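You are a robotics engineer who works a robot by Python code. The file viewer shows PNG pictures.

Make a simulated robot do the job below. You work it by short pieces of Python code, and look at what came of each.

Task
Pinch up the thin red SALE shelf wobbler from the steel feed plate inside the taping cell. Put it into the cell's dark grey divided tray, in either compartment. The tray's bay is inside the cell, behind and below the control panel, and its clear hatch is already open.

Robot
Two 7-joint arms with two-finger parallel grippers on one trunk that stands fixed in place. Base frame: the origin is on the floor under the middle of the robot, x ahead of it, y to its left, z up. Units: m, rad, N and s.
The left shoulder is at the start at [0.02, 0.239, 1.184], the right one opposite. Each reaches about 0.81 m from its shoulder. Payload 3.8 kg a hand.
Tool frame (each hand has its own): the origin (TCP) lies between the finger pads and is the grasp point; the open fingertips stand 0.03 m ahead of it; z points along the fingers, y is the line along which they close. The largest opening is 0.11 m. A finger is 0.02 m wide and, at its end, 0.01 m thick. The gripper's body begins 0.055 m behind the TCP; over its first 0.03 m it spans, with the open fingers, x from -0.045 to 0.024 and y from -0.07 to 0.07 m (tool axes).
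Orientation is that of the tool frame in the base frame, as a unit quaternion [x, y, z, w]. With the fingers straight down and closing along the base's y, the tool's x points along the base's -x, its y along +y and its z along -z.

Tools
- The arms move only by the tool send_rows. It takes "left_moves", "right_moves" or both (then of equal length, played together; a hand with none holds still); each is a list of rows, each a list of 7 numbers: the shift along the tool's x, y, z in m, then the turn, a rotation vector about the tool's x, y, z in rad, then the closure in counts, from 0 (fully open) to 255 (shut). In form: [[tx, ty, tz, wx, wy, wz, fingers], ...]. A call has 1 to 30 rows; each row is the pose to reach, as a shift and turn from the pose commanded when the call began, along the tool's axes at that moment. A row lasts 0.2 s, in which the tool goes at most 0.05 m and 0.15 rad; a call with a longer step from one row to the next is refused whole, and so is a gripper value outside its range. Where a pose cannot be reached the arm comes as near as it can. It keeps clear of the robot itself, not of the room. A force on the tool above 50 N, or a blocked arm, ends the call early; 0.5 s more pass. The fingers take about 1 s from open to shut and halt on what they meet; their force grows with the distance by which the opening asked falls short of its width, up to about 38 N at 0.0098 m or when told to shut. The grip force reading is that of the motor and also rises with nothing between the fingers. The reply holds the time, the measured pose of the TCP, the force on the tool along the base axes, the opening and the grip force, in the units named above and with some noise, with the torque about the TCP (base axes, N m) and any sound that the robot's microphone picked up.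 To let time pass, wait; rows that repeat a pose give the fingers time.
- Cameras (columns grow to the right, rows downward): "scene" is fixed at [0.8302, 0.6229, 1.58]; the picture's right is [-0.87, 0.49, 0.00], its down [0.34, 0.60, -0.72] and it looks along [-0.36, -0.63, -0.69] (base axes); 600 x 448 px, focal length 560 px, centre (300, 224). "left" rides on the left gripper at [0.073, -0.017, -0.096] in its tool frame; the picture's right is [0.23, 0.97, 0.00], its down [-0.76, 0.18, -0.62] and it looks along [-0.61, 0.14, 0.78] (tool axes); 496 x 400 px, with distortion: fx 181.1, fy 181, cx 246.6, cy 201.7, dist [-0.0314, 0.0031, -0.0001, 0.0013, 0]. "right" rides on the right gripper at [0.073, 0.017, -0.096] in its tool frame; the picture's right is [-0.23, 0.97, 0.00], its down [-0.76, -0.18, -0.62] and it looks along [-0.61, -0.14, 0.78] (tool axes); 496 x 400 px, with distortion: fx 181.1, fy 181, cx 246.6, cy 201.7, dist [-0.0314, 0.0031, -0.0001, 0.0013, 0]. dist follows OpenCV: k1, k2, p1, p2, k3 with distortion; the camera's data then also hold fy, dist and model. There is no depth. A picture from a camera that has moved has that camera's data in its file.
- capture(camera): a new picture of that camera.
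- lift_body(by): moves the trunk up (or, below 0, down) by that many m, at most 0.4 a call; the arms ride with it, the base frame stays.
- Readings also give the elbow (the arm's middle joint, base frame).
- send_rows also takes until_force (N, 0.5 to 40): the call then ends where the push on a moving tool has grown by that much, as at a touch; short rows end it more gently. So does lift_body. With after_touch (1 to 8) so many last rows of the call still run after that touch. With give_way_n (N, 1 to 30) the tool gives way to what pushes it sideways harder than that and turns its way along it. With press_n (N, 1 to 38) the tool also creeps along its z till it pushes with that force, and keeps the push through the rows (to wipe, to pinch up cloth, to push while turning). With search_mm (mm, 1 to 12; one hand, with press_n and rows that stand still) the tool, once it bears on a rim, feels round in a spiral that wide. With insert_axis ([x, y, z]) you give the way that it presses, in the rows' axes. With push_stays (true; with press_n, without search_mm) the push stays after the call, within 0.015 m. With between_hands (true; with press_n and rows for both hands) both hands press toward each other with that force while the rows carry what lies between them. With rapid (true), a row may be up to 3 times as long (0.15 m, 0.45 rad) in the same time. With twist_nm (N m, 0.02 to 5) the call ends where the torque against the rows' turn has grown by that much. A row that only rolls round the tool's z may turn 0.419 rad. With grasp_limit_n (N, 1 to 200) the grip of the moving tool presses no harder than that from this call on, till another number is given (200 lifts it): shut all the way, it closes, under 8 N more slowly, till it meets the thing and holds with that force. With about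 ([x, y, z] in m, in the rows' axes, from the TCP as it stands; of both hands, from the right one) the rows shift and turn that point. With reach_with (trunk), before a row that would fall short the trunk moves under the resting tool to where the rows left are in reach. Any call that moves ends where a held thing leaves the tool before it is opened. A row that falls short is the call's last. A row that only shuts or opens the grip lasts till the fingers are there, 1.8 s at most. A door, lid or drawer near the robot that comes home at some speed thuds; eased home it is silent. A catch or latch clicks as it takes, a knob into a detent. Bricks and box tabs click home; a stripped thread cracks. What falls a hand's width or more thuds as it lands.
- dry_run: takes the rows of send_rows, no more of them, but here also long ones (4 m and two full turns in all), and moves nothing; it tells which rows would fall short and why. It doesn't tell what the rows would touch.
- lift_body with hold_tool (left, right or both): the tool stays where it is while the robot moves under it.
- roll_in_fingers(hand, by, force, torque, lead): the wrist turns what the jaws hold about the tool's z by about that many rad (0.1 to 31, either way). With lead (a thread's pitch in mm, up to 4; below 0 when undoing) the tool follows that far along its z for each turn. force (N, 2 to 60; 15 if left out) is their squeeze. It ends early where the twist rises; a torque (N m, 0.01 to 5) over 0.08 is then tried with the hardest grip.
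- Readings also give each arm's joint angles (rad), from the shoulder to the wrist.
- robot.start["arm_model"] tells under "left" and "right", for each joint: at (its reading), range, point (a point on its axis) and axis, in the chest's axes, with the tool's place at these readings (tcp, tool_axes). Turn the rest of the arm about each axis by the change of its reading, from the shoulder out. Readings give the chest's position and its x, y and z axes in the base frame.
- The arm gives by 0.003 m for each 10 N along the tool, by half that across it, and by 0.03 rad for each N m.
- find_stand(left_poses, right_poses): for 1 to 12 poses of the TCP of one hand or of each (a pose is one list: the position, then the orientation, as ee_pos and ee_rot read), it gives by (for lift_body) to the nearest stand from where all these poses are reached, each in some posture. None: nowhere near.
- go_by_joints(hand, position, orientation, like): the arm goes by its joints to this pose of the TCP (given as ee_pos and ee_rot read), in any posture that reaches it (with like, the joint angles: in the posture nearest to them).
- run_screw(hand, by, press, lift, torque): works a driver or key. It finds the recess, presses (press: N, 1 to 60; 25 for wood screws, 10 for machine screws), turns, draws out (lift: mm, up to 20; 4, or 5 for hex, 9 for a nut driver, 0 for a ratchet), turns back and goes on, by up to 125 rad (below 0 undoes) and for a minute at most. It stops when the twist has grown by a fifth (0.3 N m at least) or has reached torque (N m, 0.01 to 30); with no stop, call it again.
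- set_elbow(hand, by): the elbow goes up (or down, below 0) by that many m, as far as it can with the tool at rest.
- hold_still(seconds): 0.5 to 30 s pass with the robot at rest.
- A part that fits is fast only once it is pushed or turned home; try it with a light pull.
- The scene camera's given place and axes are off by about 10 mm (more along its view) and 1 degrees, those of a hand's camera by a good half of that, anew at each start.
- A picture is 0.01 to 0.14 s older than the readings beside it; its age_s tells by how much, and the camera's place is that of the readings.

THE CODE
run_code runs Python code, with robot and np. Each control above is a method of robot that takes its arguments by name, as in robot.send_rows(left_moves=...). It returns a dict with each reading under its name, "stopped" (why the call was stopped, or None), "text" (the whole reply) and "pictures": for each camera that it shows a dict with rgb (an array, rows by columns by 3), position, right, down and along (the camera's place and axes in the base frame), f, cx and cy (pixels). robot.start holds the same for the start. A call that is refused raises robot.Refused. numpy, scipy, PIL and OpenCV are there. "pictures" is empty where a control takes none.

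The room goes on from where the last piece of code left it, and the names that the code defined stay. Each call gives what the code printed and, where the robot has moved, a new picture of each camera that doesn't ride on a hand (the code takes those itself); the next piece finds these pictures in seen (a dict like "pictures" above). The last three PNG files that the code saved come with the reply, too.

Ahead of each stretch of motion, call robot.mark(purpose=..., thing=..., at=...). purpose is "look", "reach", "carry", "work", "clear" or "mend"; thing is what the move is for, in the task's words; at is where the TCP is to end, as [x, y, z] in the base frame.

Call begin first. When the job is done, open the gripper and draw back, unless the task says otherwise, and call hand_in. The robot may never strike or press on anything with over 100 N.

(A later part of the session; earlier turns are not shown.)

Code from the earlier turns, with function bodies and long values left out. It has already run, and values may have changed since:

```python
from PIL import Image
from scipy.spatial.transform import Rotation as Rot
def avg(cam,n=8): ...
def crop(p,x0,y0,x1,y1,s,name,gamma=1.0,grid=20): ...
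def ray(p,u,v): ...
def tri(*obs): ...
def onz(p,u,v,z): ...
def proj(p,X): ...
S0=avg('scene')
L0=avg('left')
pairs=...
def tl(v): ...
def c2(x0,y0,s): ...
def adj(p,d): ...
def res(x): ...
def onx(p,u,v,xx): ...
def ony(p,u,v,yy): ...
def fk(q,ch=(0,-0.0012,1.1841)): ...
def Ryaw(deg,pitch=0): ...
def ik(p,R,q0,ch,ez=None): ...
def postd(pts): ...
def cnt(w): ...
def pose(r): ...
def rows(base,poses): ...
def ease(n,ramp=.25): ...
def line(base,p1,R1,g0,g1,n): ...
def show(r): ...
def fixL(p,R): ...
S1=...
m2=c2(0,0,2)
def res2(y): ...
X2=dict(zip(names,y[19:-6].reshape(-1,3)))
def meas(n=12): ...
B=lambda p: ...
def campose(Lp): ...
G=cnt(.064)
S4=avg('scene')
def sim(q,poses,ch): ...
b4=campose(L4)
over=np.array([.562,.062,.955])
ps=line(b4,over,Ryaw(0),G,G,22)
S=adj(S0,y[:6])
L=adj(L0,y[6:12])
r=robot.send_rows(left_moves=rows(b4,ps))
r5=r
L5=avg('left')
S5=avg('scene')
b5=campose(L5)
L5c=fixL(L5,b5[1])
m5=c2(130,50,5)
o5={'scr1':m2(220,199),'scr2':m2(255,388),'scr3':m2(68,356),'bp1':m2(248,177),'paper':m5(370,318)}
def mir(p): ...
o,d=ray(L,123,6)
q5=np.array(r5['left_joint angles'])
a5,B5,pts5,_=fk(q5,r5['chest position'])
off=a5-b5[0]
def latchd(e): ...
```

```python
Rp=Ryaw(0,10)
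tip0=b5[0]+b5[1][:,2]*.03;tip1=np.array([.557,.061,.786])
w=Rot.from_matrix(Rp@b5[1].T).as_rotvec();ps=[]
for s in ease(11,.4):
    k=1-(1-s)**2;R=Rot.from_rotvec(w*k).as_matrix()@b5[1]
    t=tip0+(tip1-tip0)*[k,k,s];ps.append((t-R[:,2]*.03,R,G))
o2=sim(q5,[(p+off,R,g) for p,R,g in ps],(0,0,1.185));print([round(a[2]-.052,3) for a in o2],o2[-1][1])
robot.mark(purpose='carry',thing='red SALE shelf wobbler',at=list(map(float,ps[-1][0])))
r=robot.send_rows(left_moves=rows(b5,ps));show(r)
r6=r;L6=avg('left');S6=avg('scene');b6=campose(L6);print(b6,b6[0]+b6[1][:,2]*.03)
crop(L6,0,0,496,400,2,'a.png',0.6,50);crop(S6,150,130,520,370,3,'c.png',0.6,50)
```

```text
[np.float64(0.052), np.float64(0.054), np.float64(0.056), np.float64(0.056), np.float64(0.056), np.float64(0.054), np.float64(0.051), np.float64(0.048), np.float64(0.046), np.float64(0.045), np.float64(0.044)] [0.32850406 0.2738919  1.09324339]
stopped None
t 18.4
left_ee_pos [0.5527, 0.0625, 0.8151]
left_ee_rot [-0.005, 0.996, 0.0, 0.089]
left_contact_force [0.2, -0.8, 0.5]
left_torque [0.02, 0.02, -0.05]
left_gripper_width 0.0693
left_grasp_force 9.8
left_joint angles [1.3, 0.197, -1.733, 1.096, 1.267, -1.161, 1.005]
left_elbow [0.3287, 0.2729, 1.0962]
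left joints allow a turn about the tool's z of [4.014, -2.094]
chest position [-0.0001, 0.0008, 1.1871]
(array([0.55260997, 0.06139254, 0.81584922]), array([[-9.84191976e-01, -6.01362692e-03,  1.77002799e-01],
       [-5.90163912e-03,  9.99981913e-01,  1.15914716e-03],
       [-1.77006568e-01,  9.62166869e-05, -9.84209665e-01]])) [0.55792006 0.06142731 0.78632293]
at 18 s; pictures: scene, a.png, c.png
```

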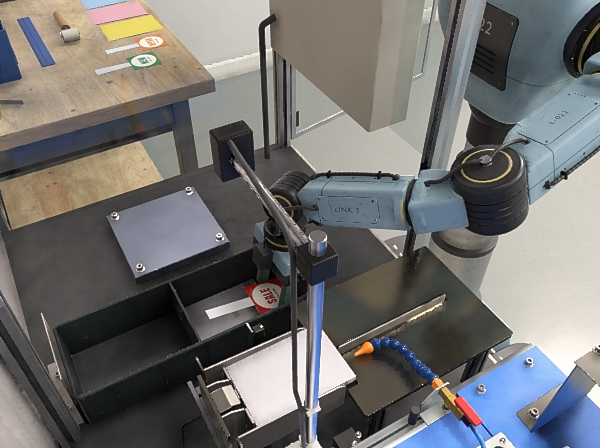

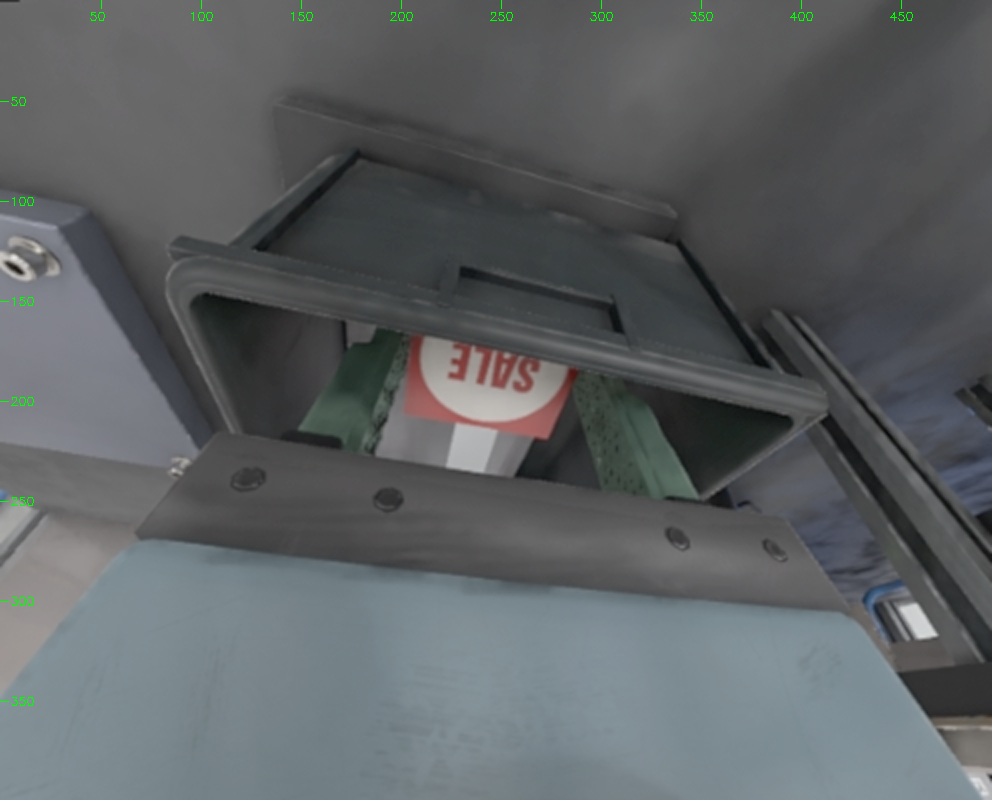

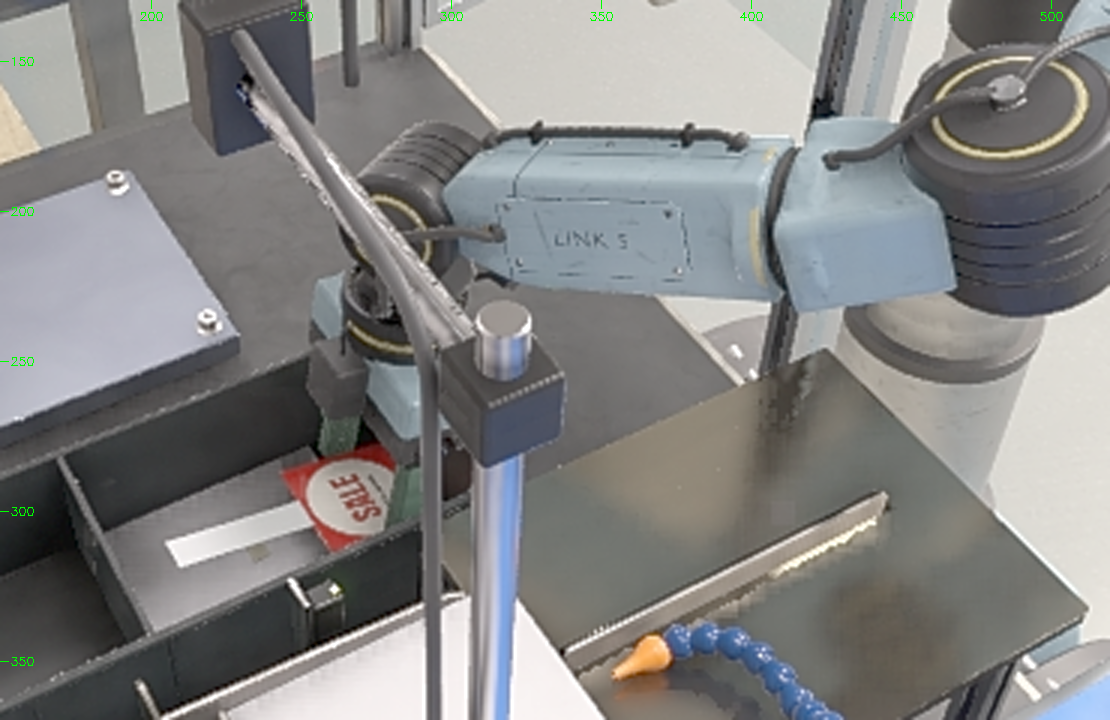

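```python
ps=[(b6[0]+np.array([.002,0,-.019])*s,b6[1],G) for s in ease(6,.3)]
robot.mark(purpose='carry',thing='red SALE shelf wobbler',at=list(map(float,ps[-1][0])))
r=robot.send_rows(left_moves=rows(b6,ps),until_force=2.5);show(r)
r7=r;L7=avg('left');S7=avg('scene');b7=campose(L7);print(b7[0]+b7[1][:,2]*.03)
crop(L7,70,90,430,290,3,'a.png',0.6,50);crop(S7,160,230,320,360,7,'c.png',0.55,20)
```

```text
stopped None
t 19.9
left_ee_pos [0.5542, 0.0613, 0.7969]
left_ee_rot [-0.004, 0.996, 0.0, 0.089]
left_contact_force [0.3, 0.0, 0.7]
left_torque [-0.06, -0.01, -0.02]
left_gripper_width 0.0693
left_grasp_force 10.0
left_joint angles [1.265, 0.173, -1.735, 1.033, 1.255, -1.131, 0.979]
left_elbow [0.3247, 0.2658, 1.0884]
left joints allow a turn about the tool's z of [4.014, -2.094]
chest position [-0.0001, 0.0008, 1.1871]
[0.55929062 0.06236692 0.76830374]
at 20 s; pictures: scene, a.png, c.png
```

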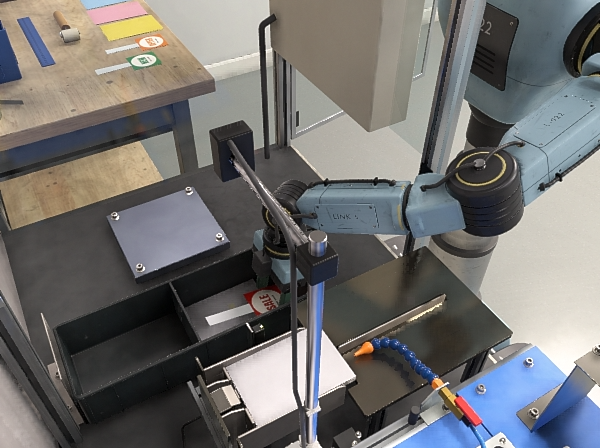

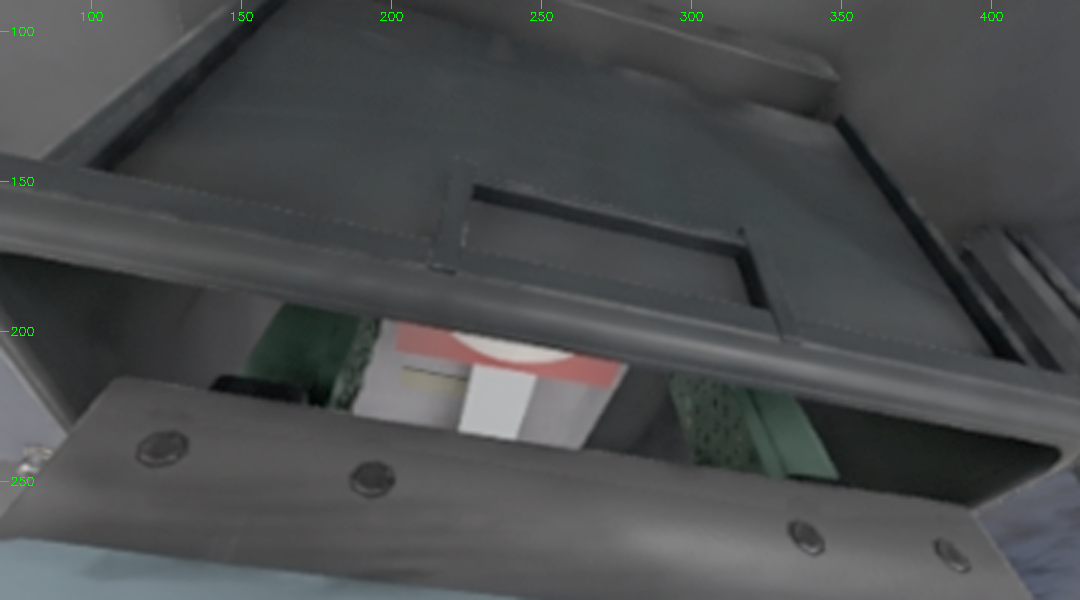

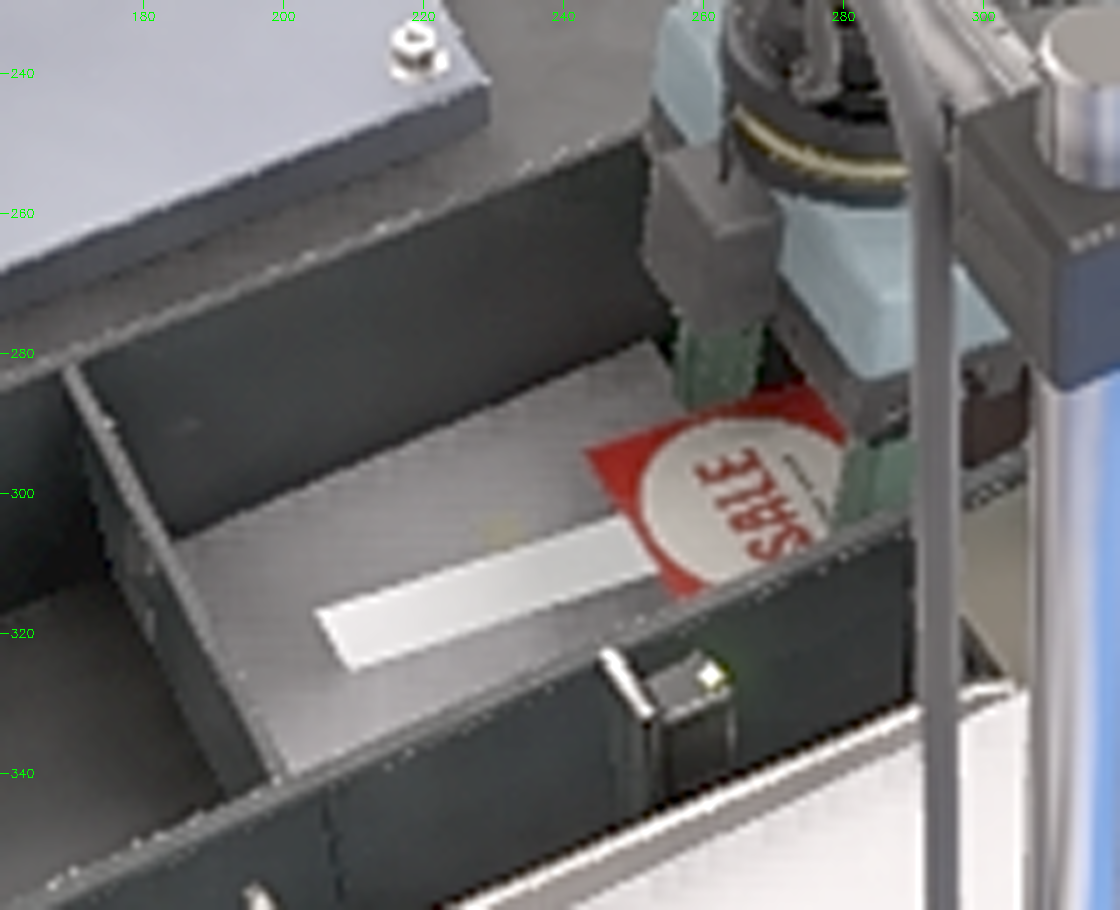

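```python
robot.mark(purpose='clear',thing='red SALE shelf wobbler',at=list(map(float,b7[0])))
r=robot.send_rows(left_moves=[[0,0,0,0,0,0,cnt(.084)]]);show(r)
r8=r;L8=avg('left');S8=avg('scene');b8=campose(L8)
crop(L8,70,90,430,290,3,'a.png',0.6,50);crop(S8,160,230,320,360,7,'c.png',0.55,20)
```

```text
stopped None
t 20.4
left_ee_pos [0.5542, 0.0614, 0.7968]
left_ee_rot [-0.005, 0.996, 0.0, 0.089]
left_contact_force [0.1, 0.3, 0.9]
left_mean force [-0.05, -0.16, 0.26]
left_torque [-0.01, -0.02, 0.01]
left_gripper_width 0.0835
left_grasp_force 0.0
left_joint angles [1.265, 0.175, -1.735, 1.035, 1.255, -1.131, 0.979]
left_elbow [0.3247, 0.2658, 1.0884]
left joints allow a turn about the tool's z of [4.014, -2.094]
chest position [-0.0001, 0.0008, 1.1871]
at 21 s; pictures: scene, a.png, c.png
```

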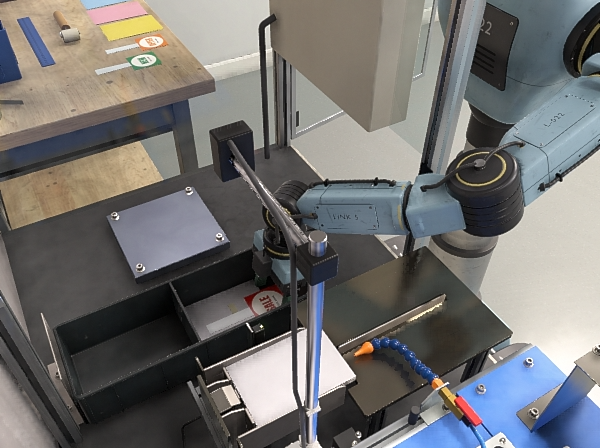

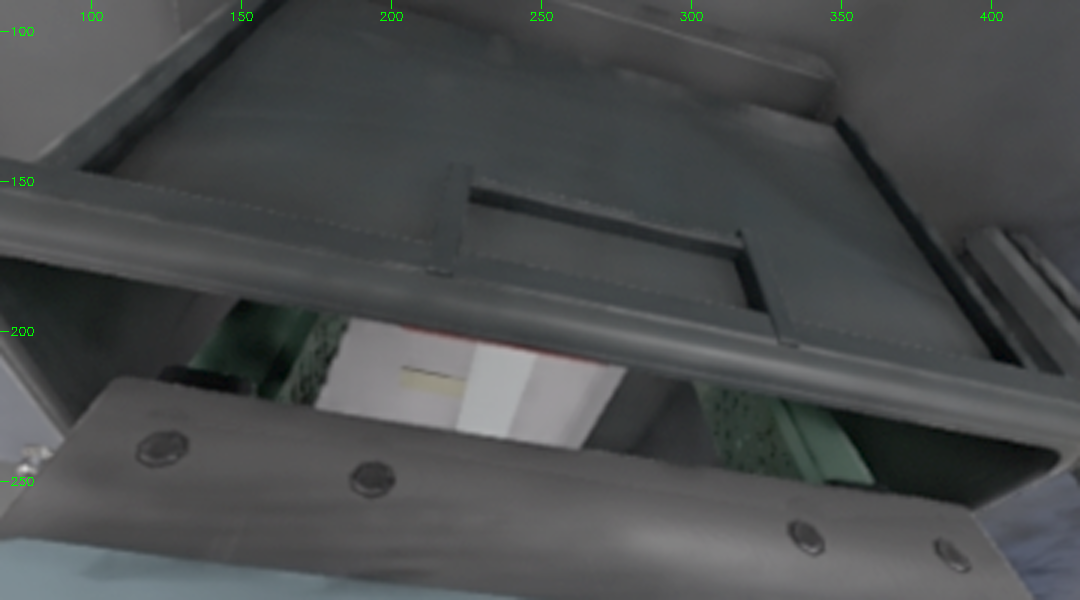

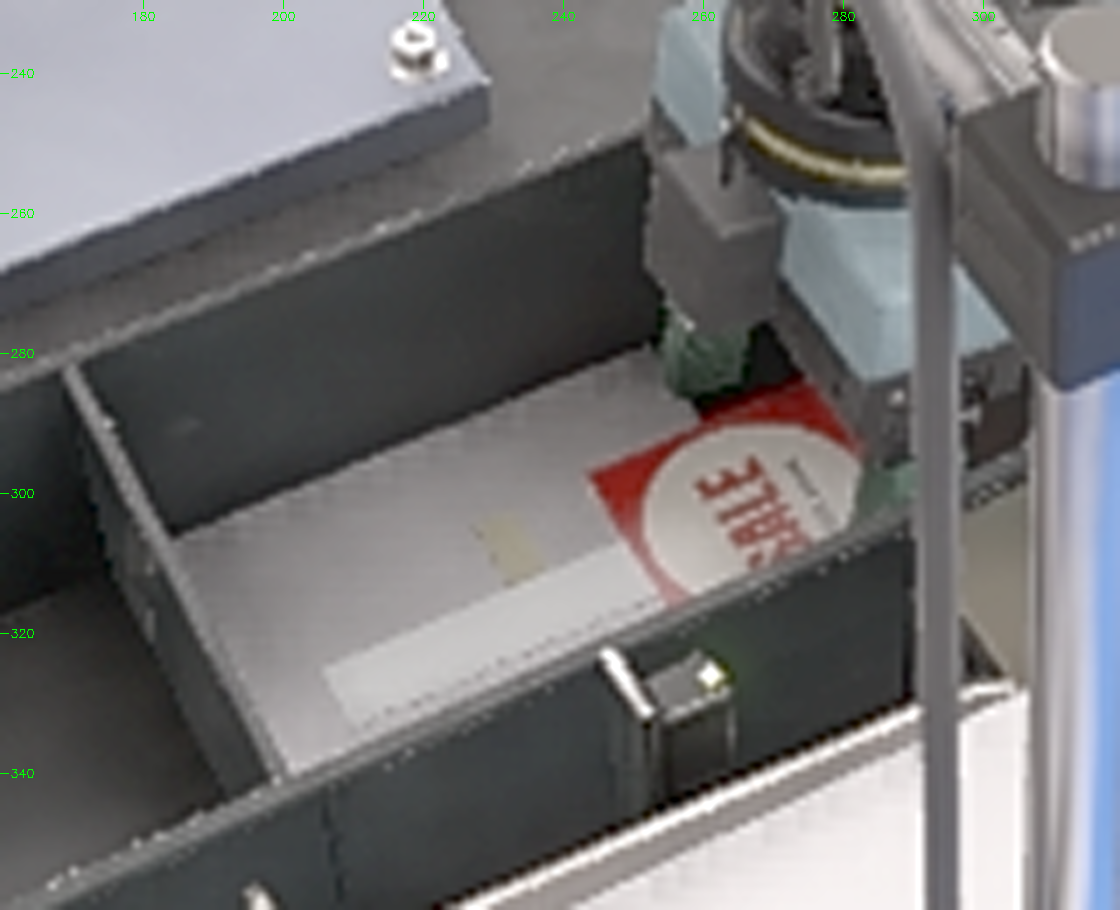

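```python
A=b8[0];end=np.array([.47,.23,1.05]);A1=A+[0,0,.11];C=np.array([A[0],A[1],1.03])
t=np.linspace(0,1,60)[:,None]
path=np.vstack([np.linspace(A,A1,20)[:-1],(1-t)**2*A1+2*t*(1-t)*C+t**2*end])
sl=np.r_[0,np.cumsum(np.linalg.norm(np.diff(path,axis=0),axis=1))];sl/=sl[-1]
w=Rot.from_matrix(Ryaw(0)@b8[1].T).as_rotvec();ps=[]
for s in ease(17,.3):
    p=np.array([np.interp(s,sl,path[:,i]) for i in range(3)]);k=np.clip((s-.35)/.65,0,1)
    ps.append((p,Rot.from_rotvec(w*k).as_matrix()@b8[1],cnt(.084)*(1-np.clip((s-.45)/.3,0,1))))
o2=sim(r8['left_joint angles'],[(p+off,R,g) for p,R,g in ps],(0,0,1.187));cl=[float(round(a[2]-.052,3)) for a in o2];print(cl)
assert min(cl)>.03
robot.mark(purpose='clear',thing='red SALE shelf wobbler',at=list(map(float,end)))
r=robot.send_rows(left_moves=rows(b8,ps));show(r)
L9=avg('left');S9=avg('scene')
crop(L9,0,0,496,400,2,'a.png',0.6,0);crop(S9,20,200,330,448,4,'b.png',0.55,20)
Image.fromarray(np.clip(np.abs(S9['rgb'].astype(int)-S0['rgb'])*4,0,255).astype(np.uint8)).resize((1200,896)).save('c.png')
```

```text
[0.041, 0.043, 0.047, 0.051, 0.055, 0.058, 0.061, 0.067, 0.074, 0.082, 0.09, 0.098, 0.105, 0.111, 0.116, 0.119, 0.12]
stopped None
t 24.2
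left_ee_pos [0.4711, 0.2297, 1.0477]
left_ee_rot [0.002, 1.0, -0.001, 0.002]
left_contact_force [-0.1, -0.1, 0.0]
left_torque [0.0, 0.01, -0.02]
left_gripper_width 0.1099
left_grasp_force 0.0
left_joint angles [1.667, 0.791, -1.545, 1.705, 1.648, -1.653, 0.915]
left_elbow [0.2696, 0.4474, 1.2089]
left joints allow a turn about the tool's z of [3.84, -2.094]
chest position [-0.0001, 0.0008, 1.1869]
at 24 s; pictures: scene, a.png, b.png, c.png
```

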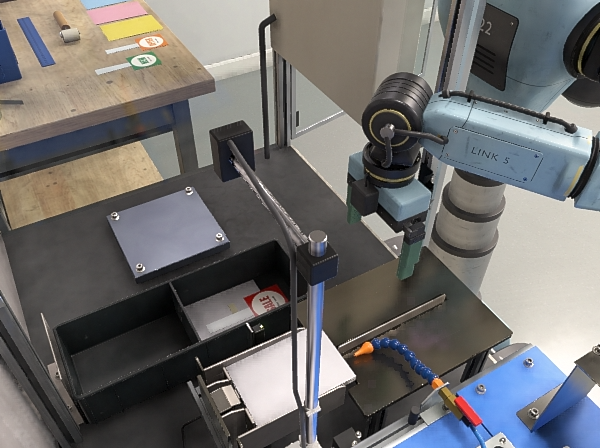

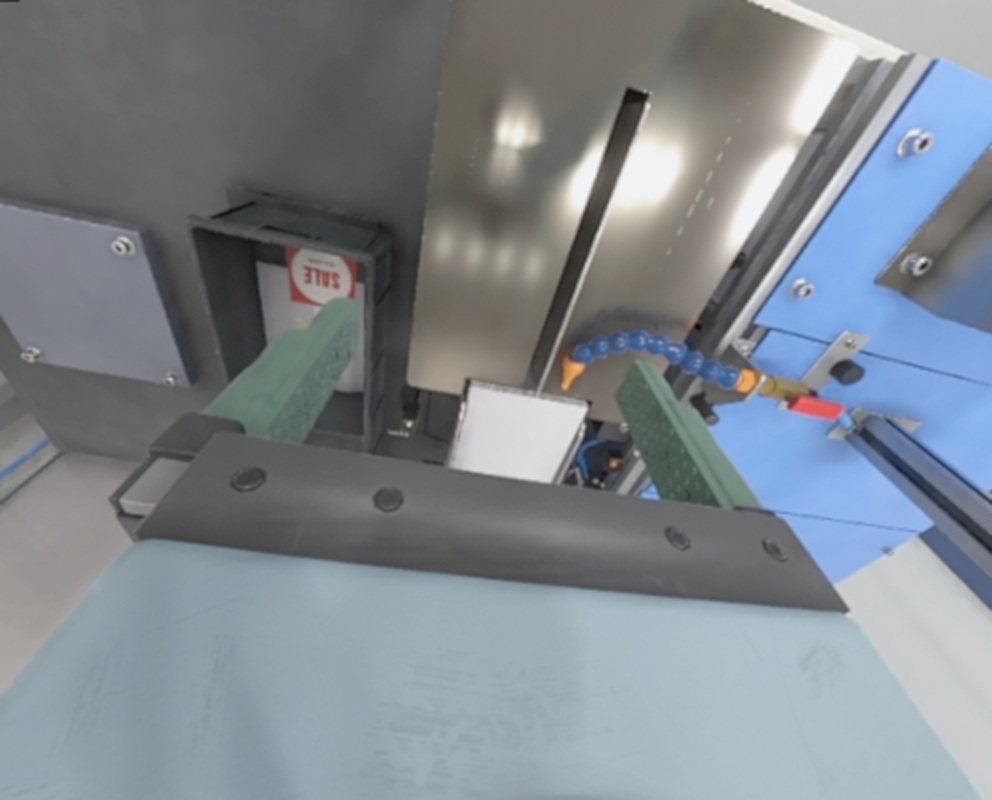

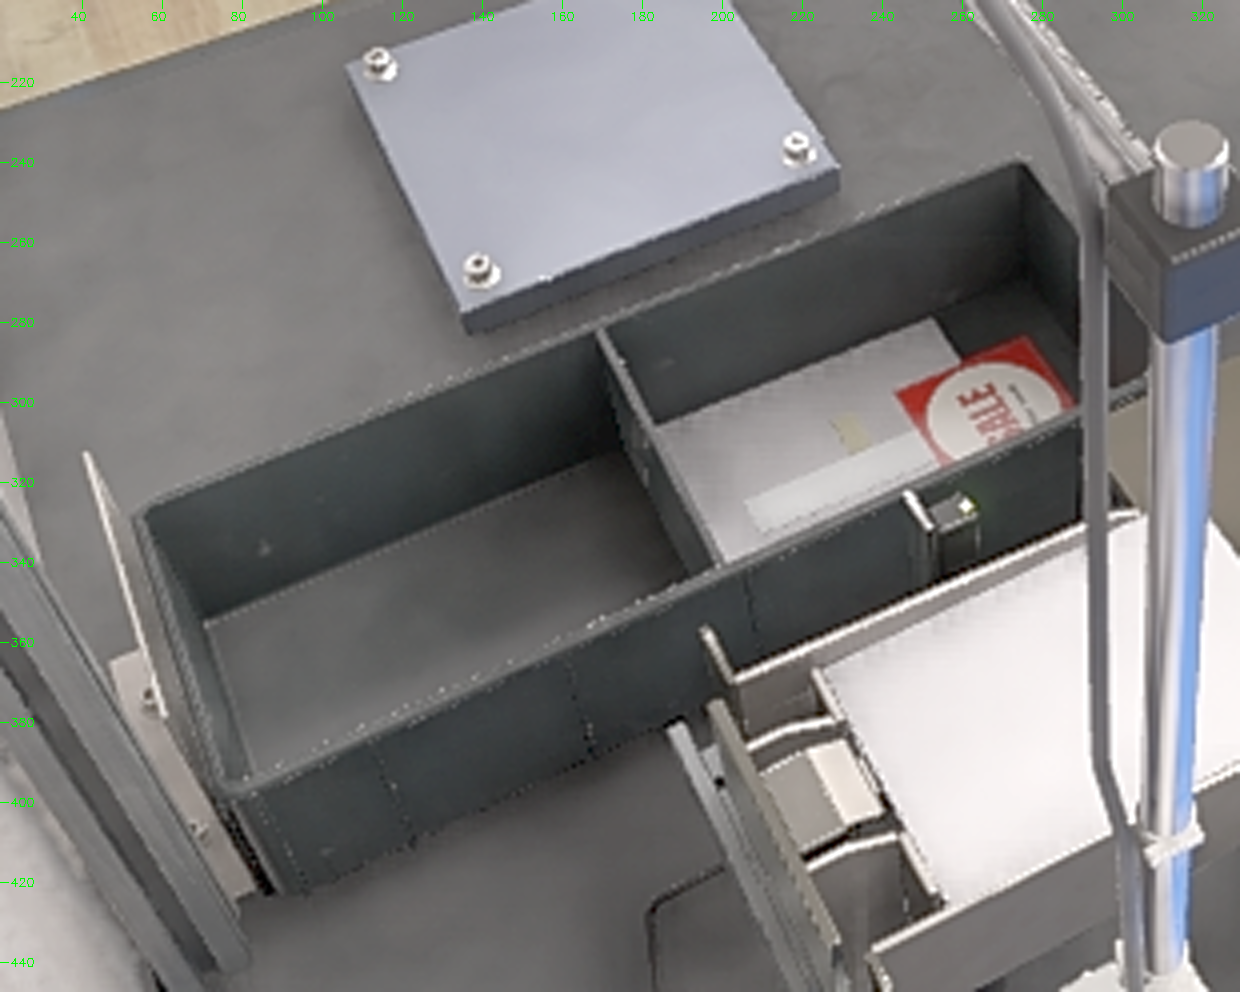

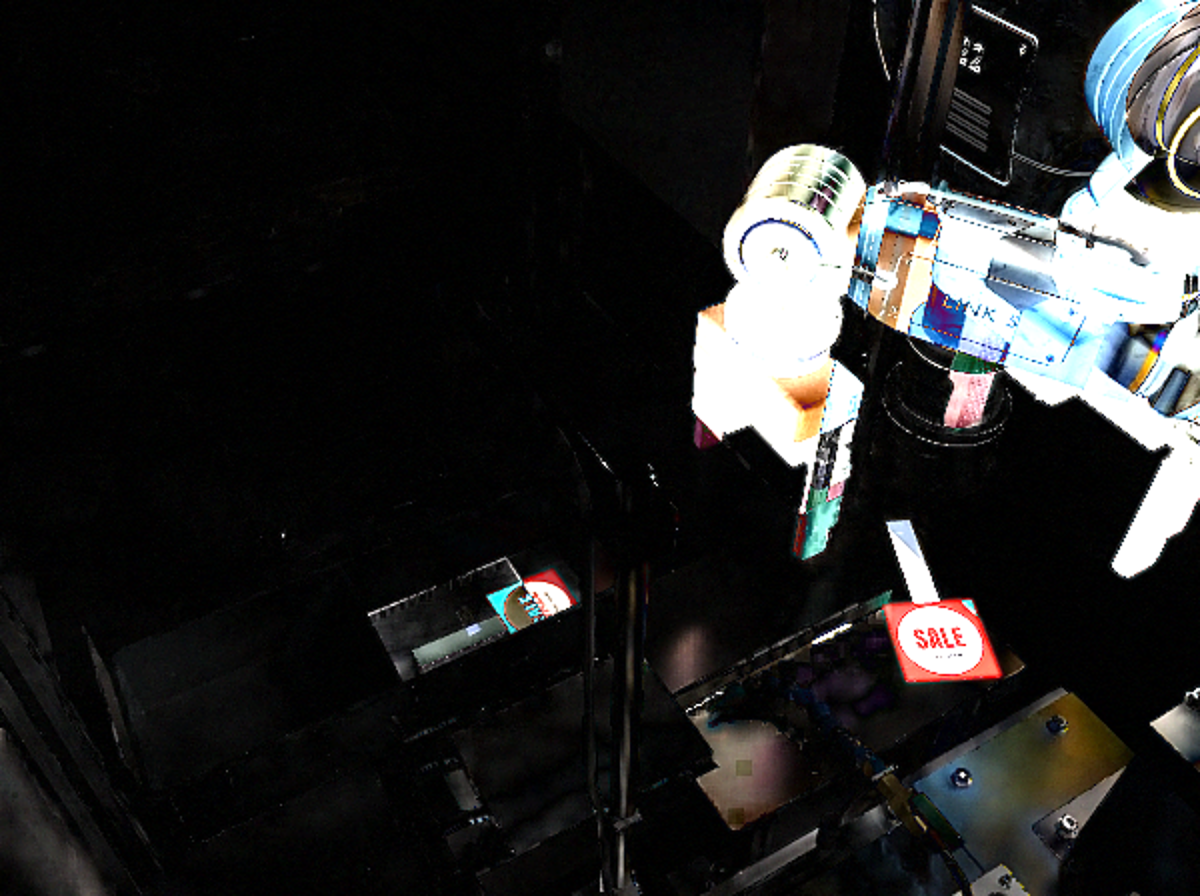

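```python
for n,P_ in [('start',S0),('over plate',S1),('lifted',S4),('end',S9)]:
    g=P_['rgb'].astype(float).mean(2);e=[]
    for u in range(200,236,5):
        v0=int(round(306-(u-185)*.41));c=g[v0-5:v0+6,u];e.append(v0+6-((c-c[0])/(c[-1]-c[0])).sum())
    print(n,round(np.mean(e),2))
```

```text
start 293.86
over plate 293.82
lifted 293.8
end 293.77
at 24 s; pictures: none, as the robot has not moved
```

Request:
hand_in()

```text
Handed in.
```

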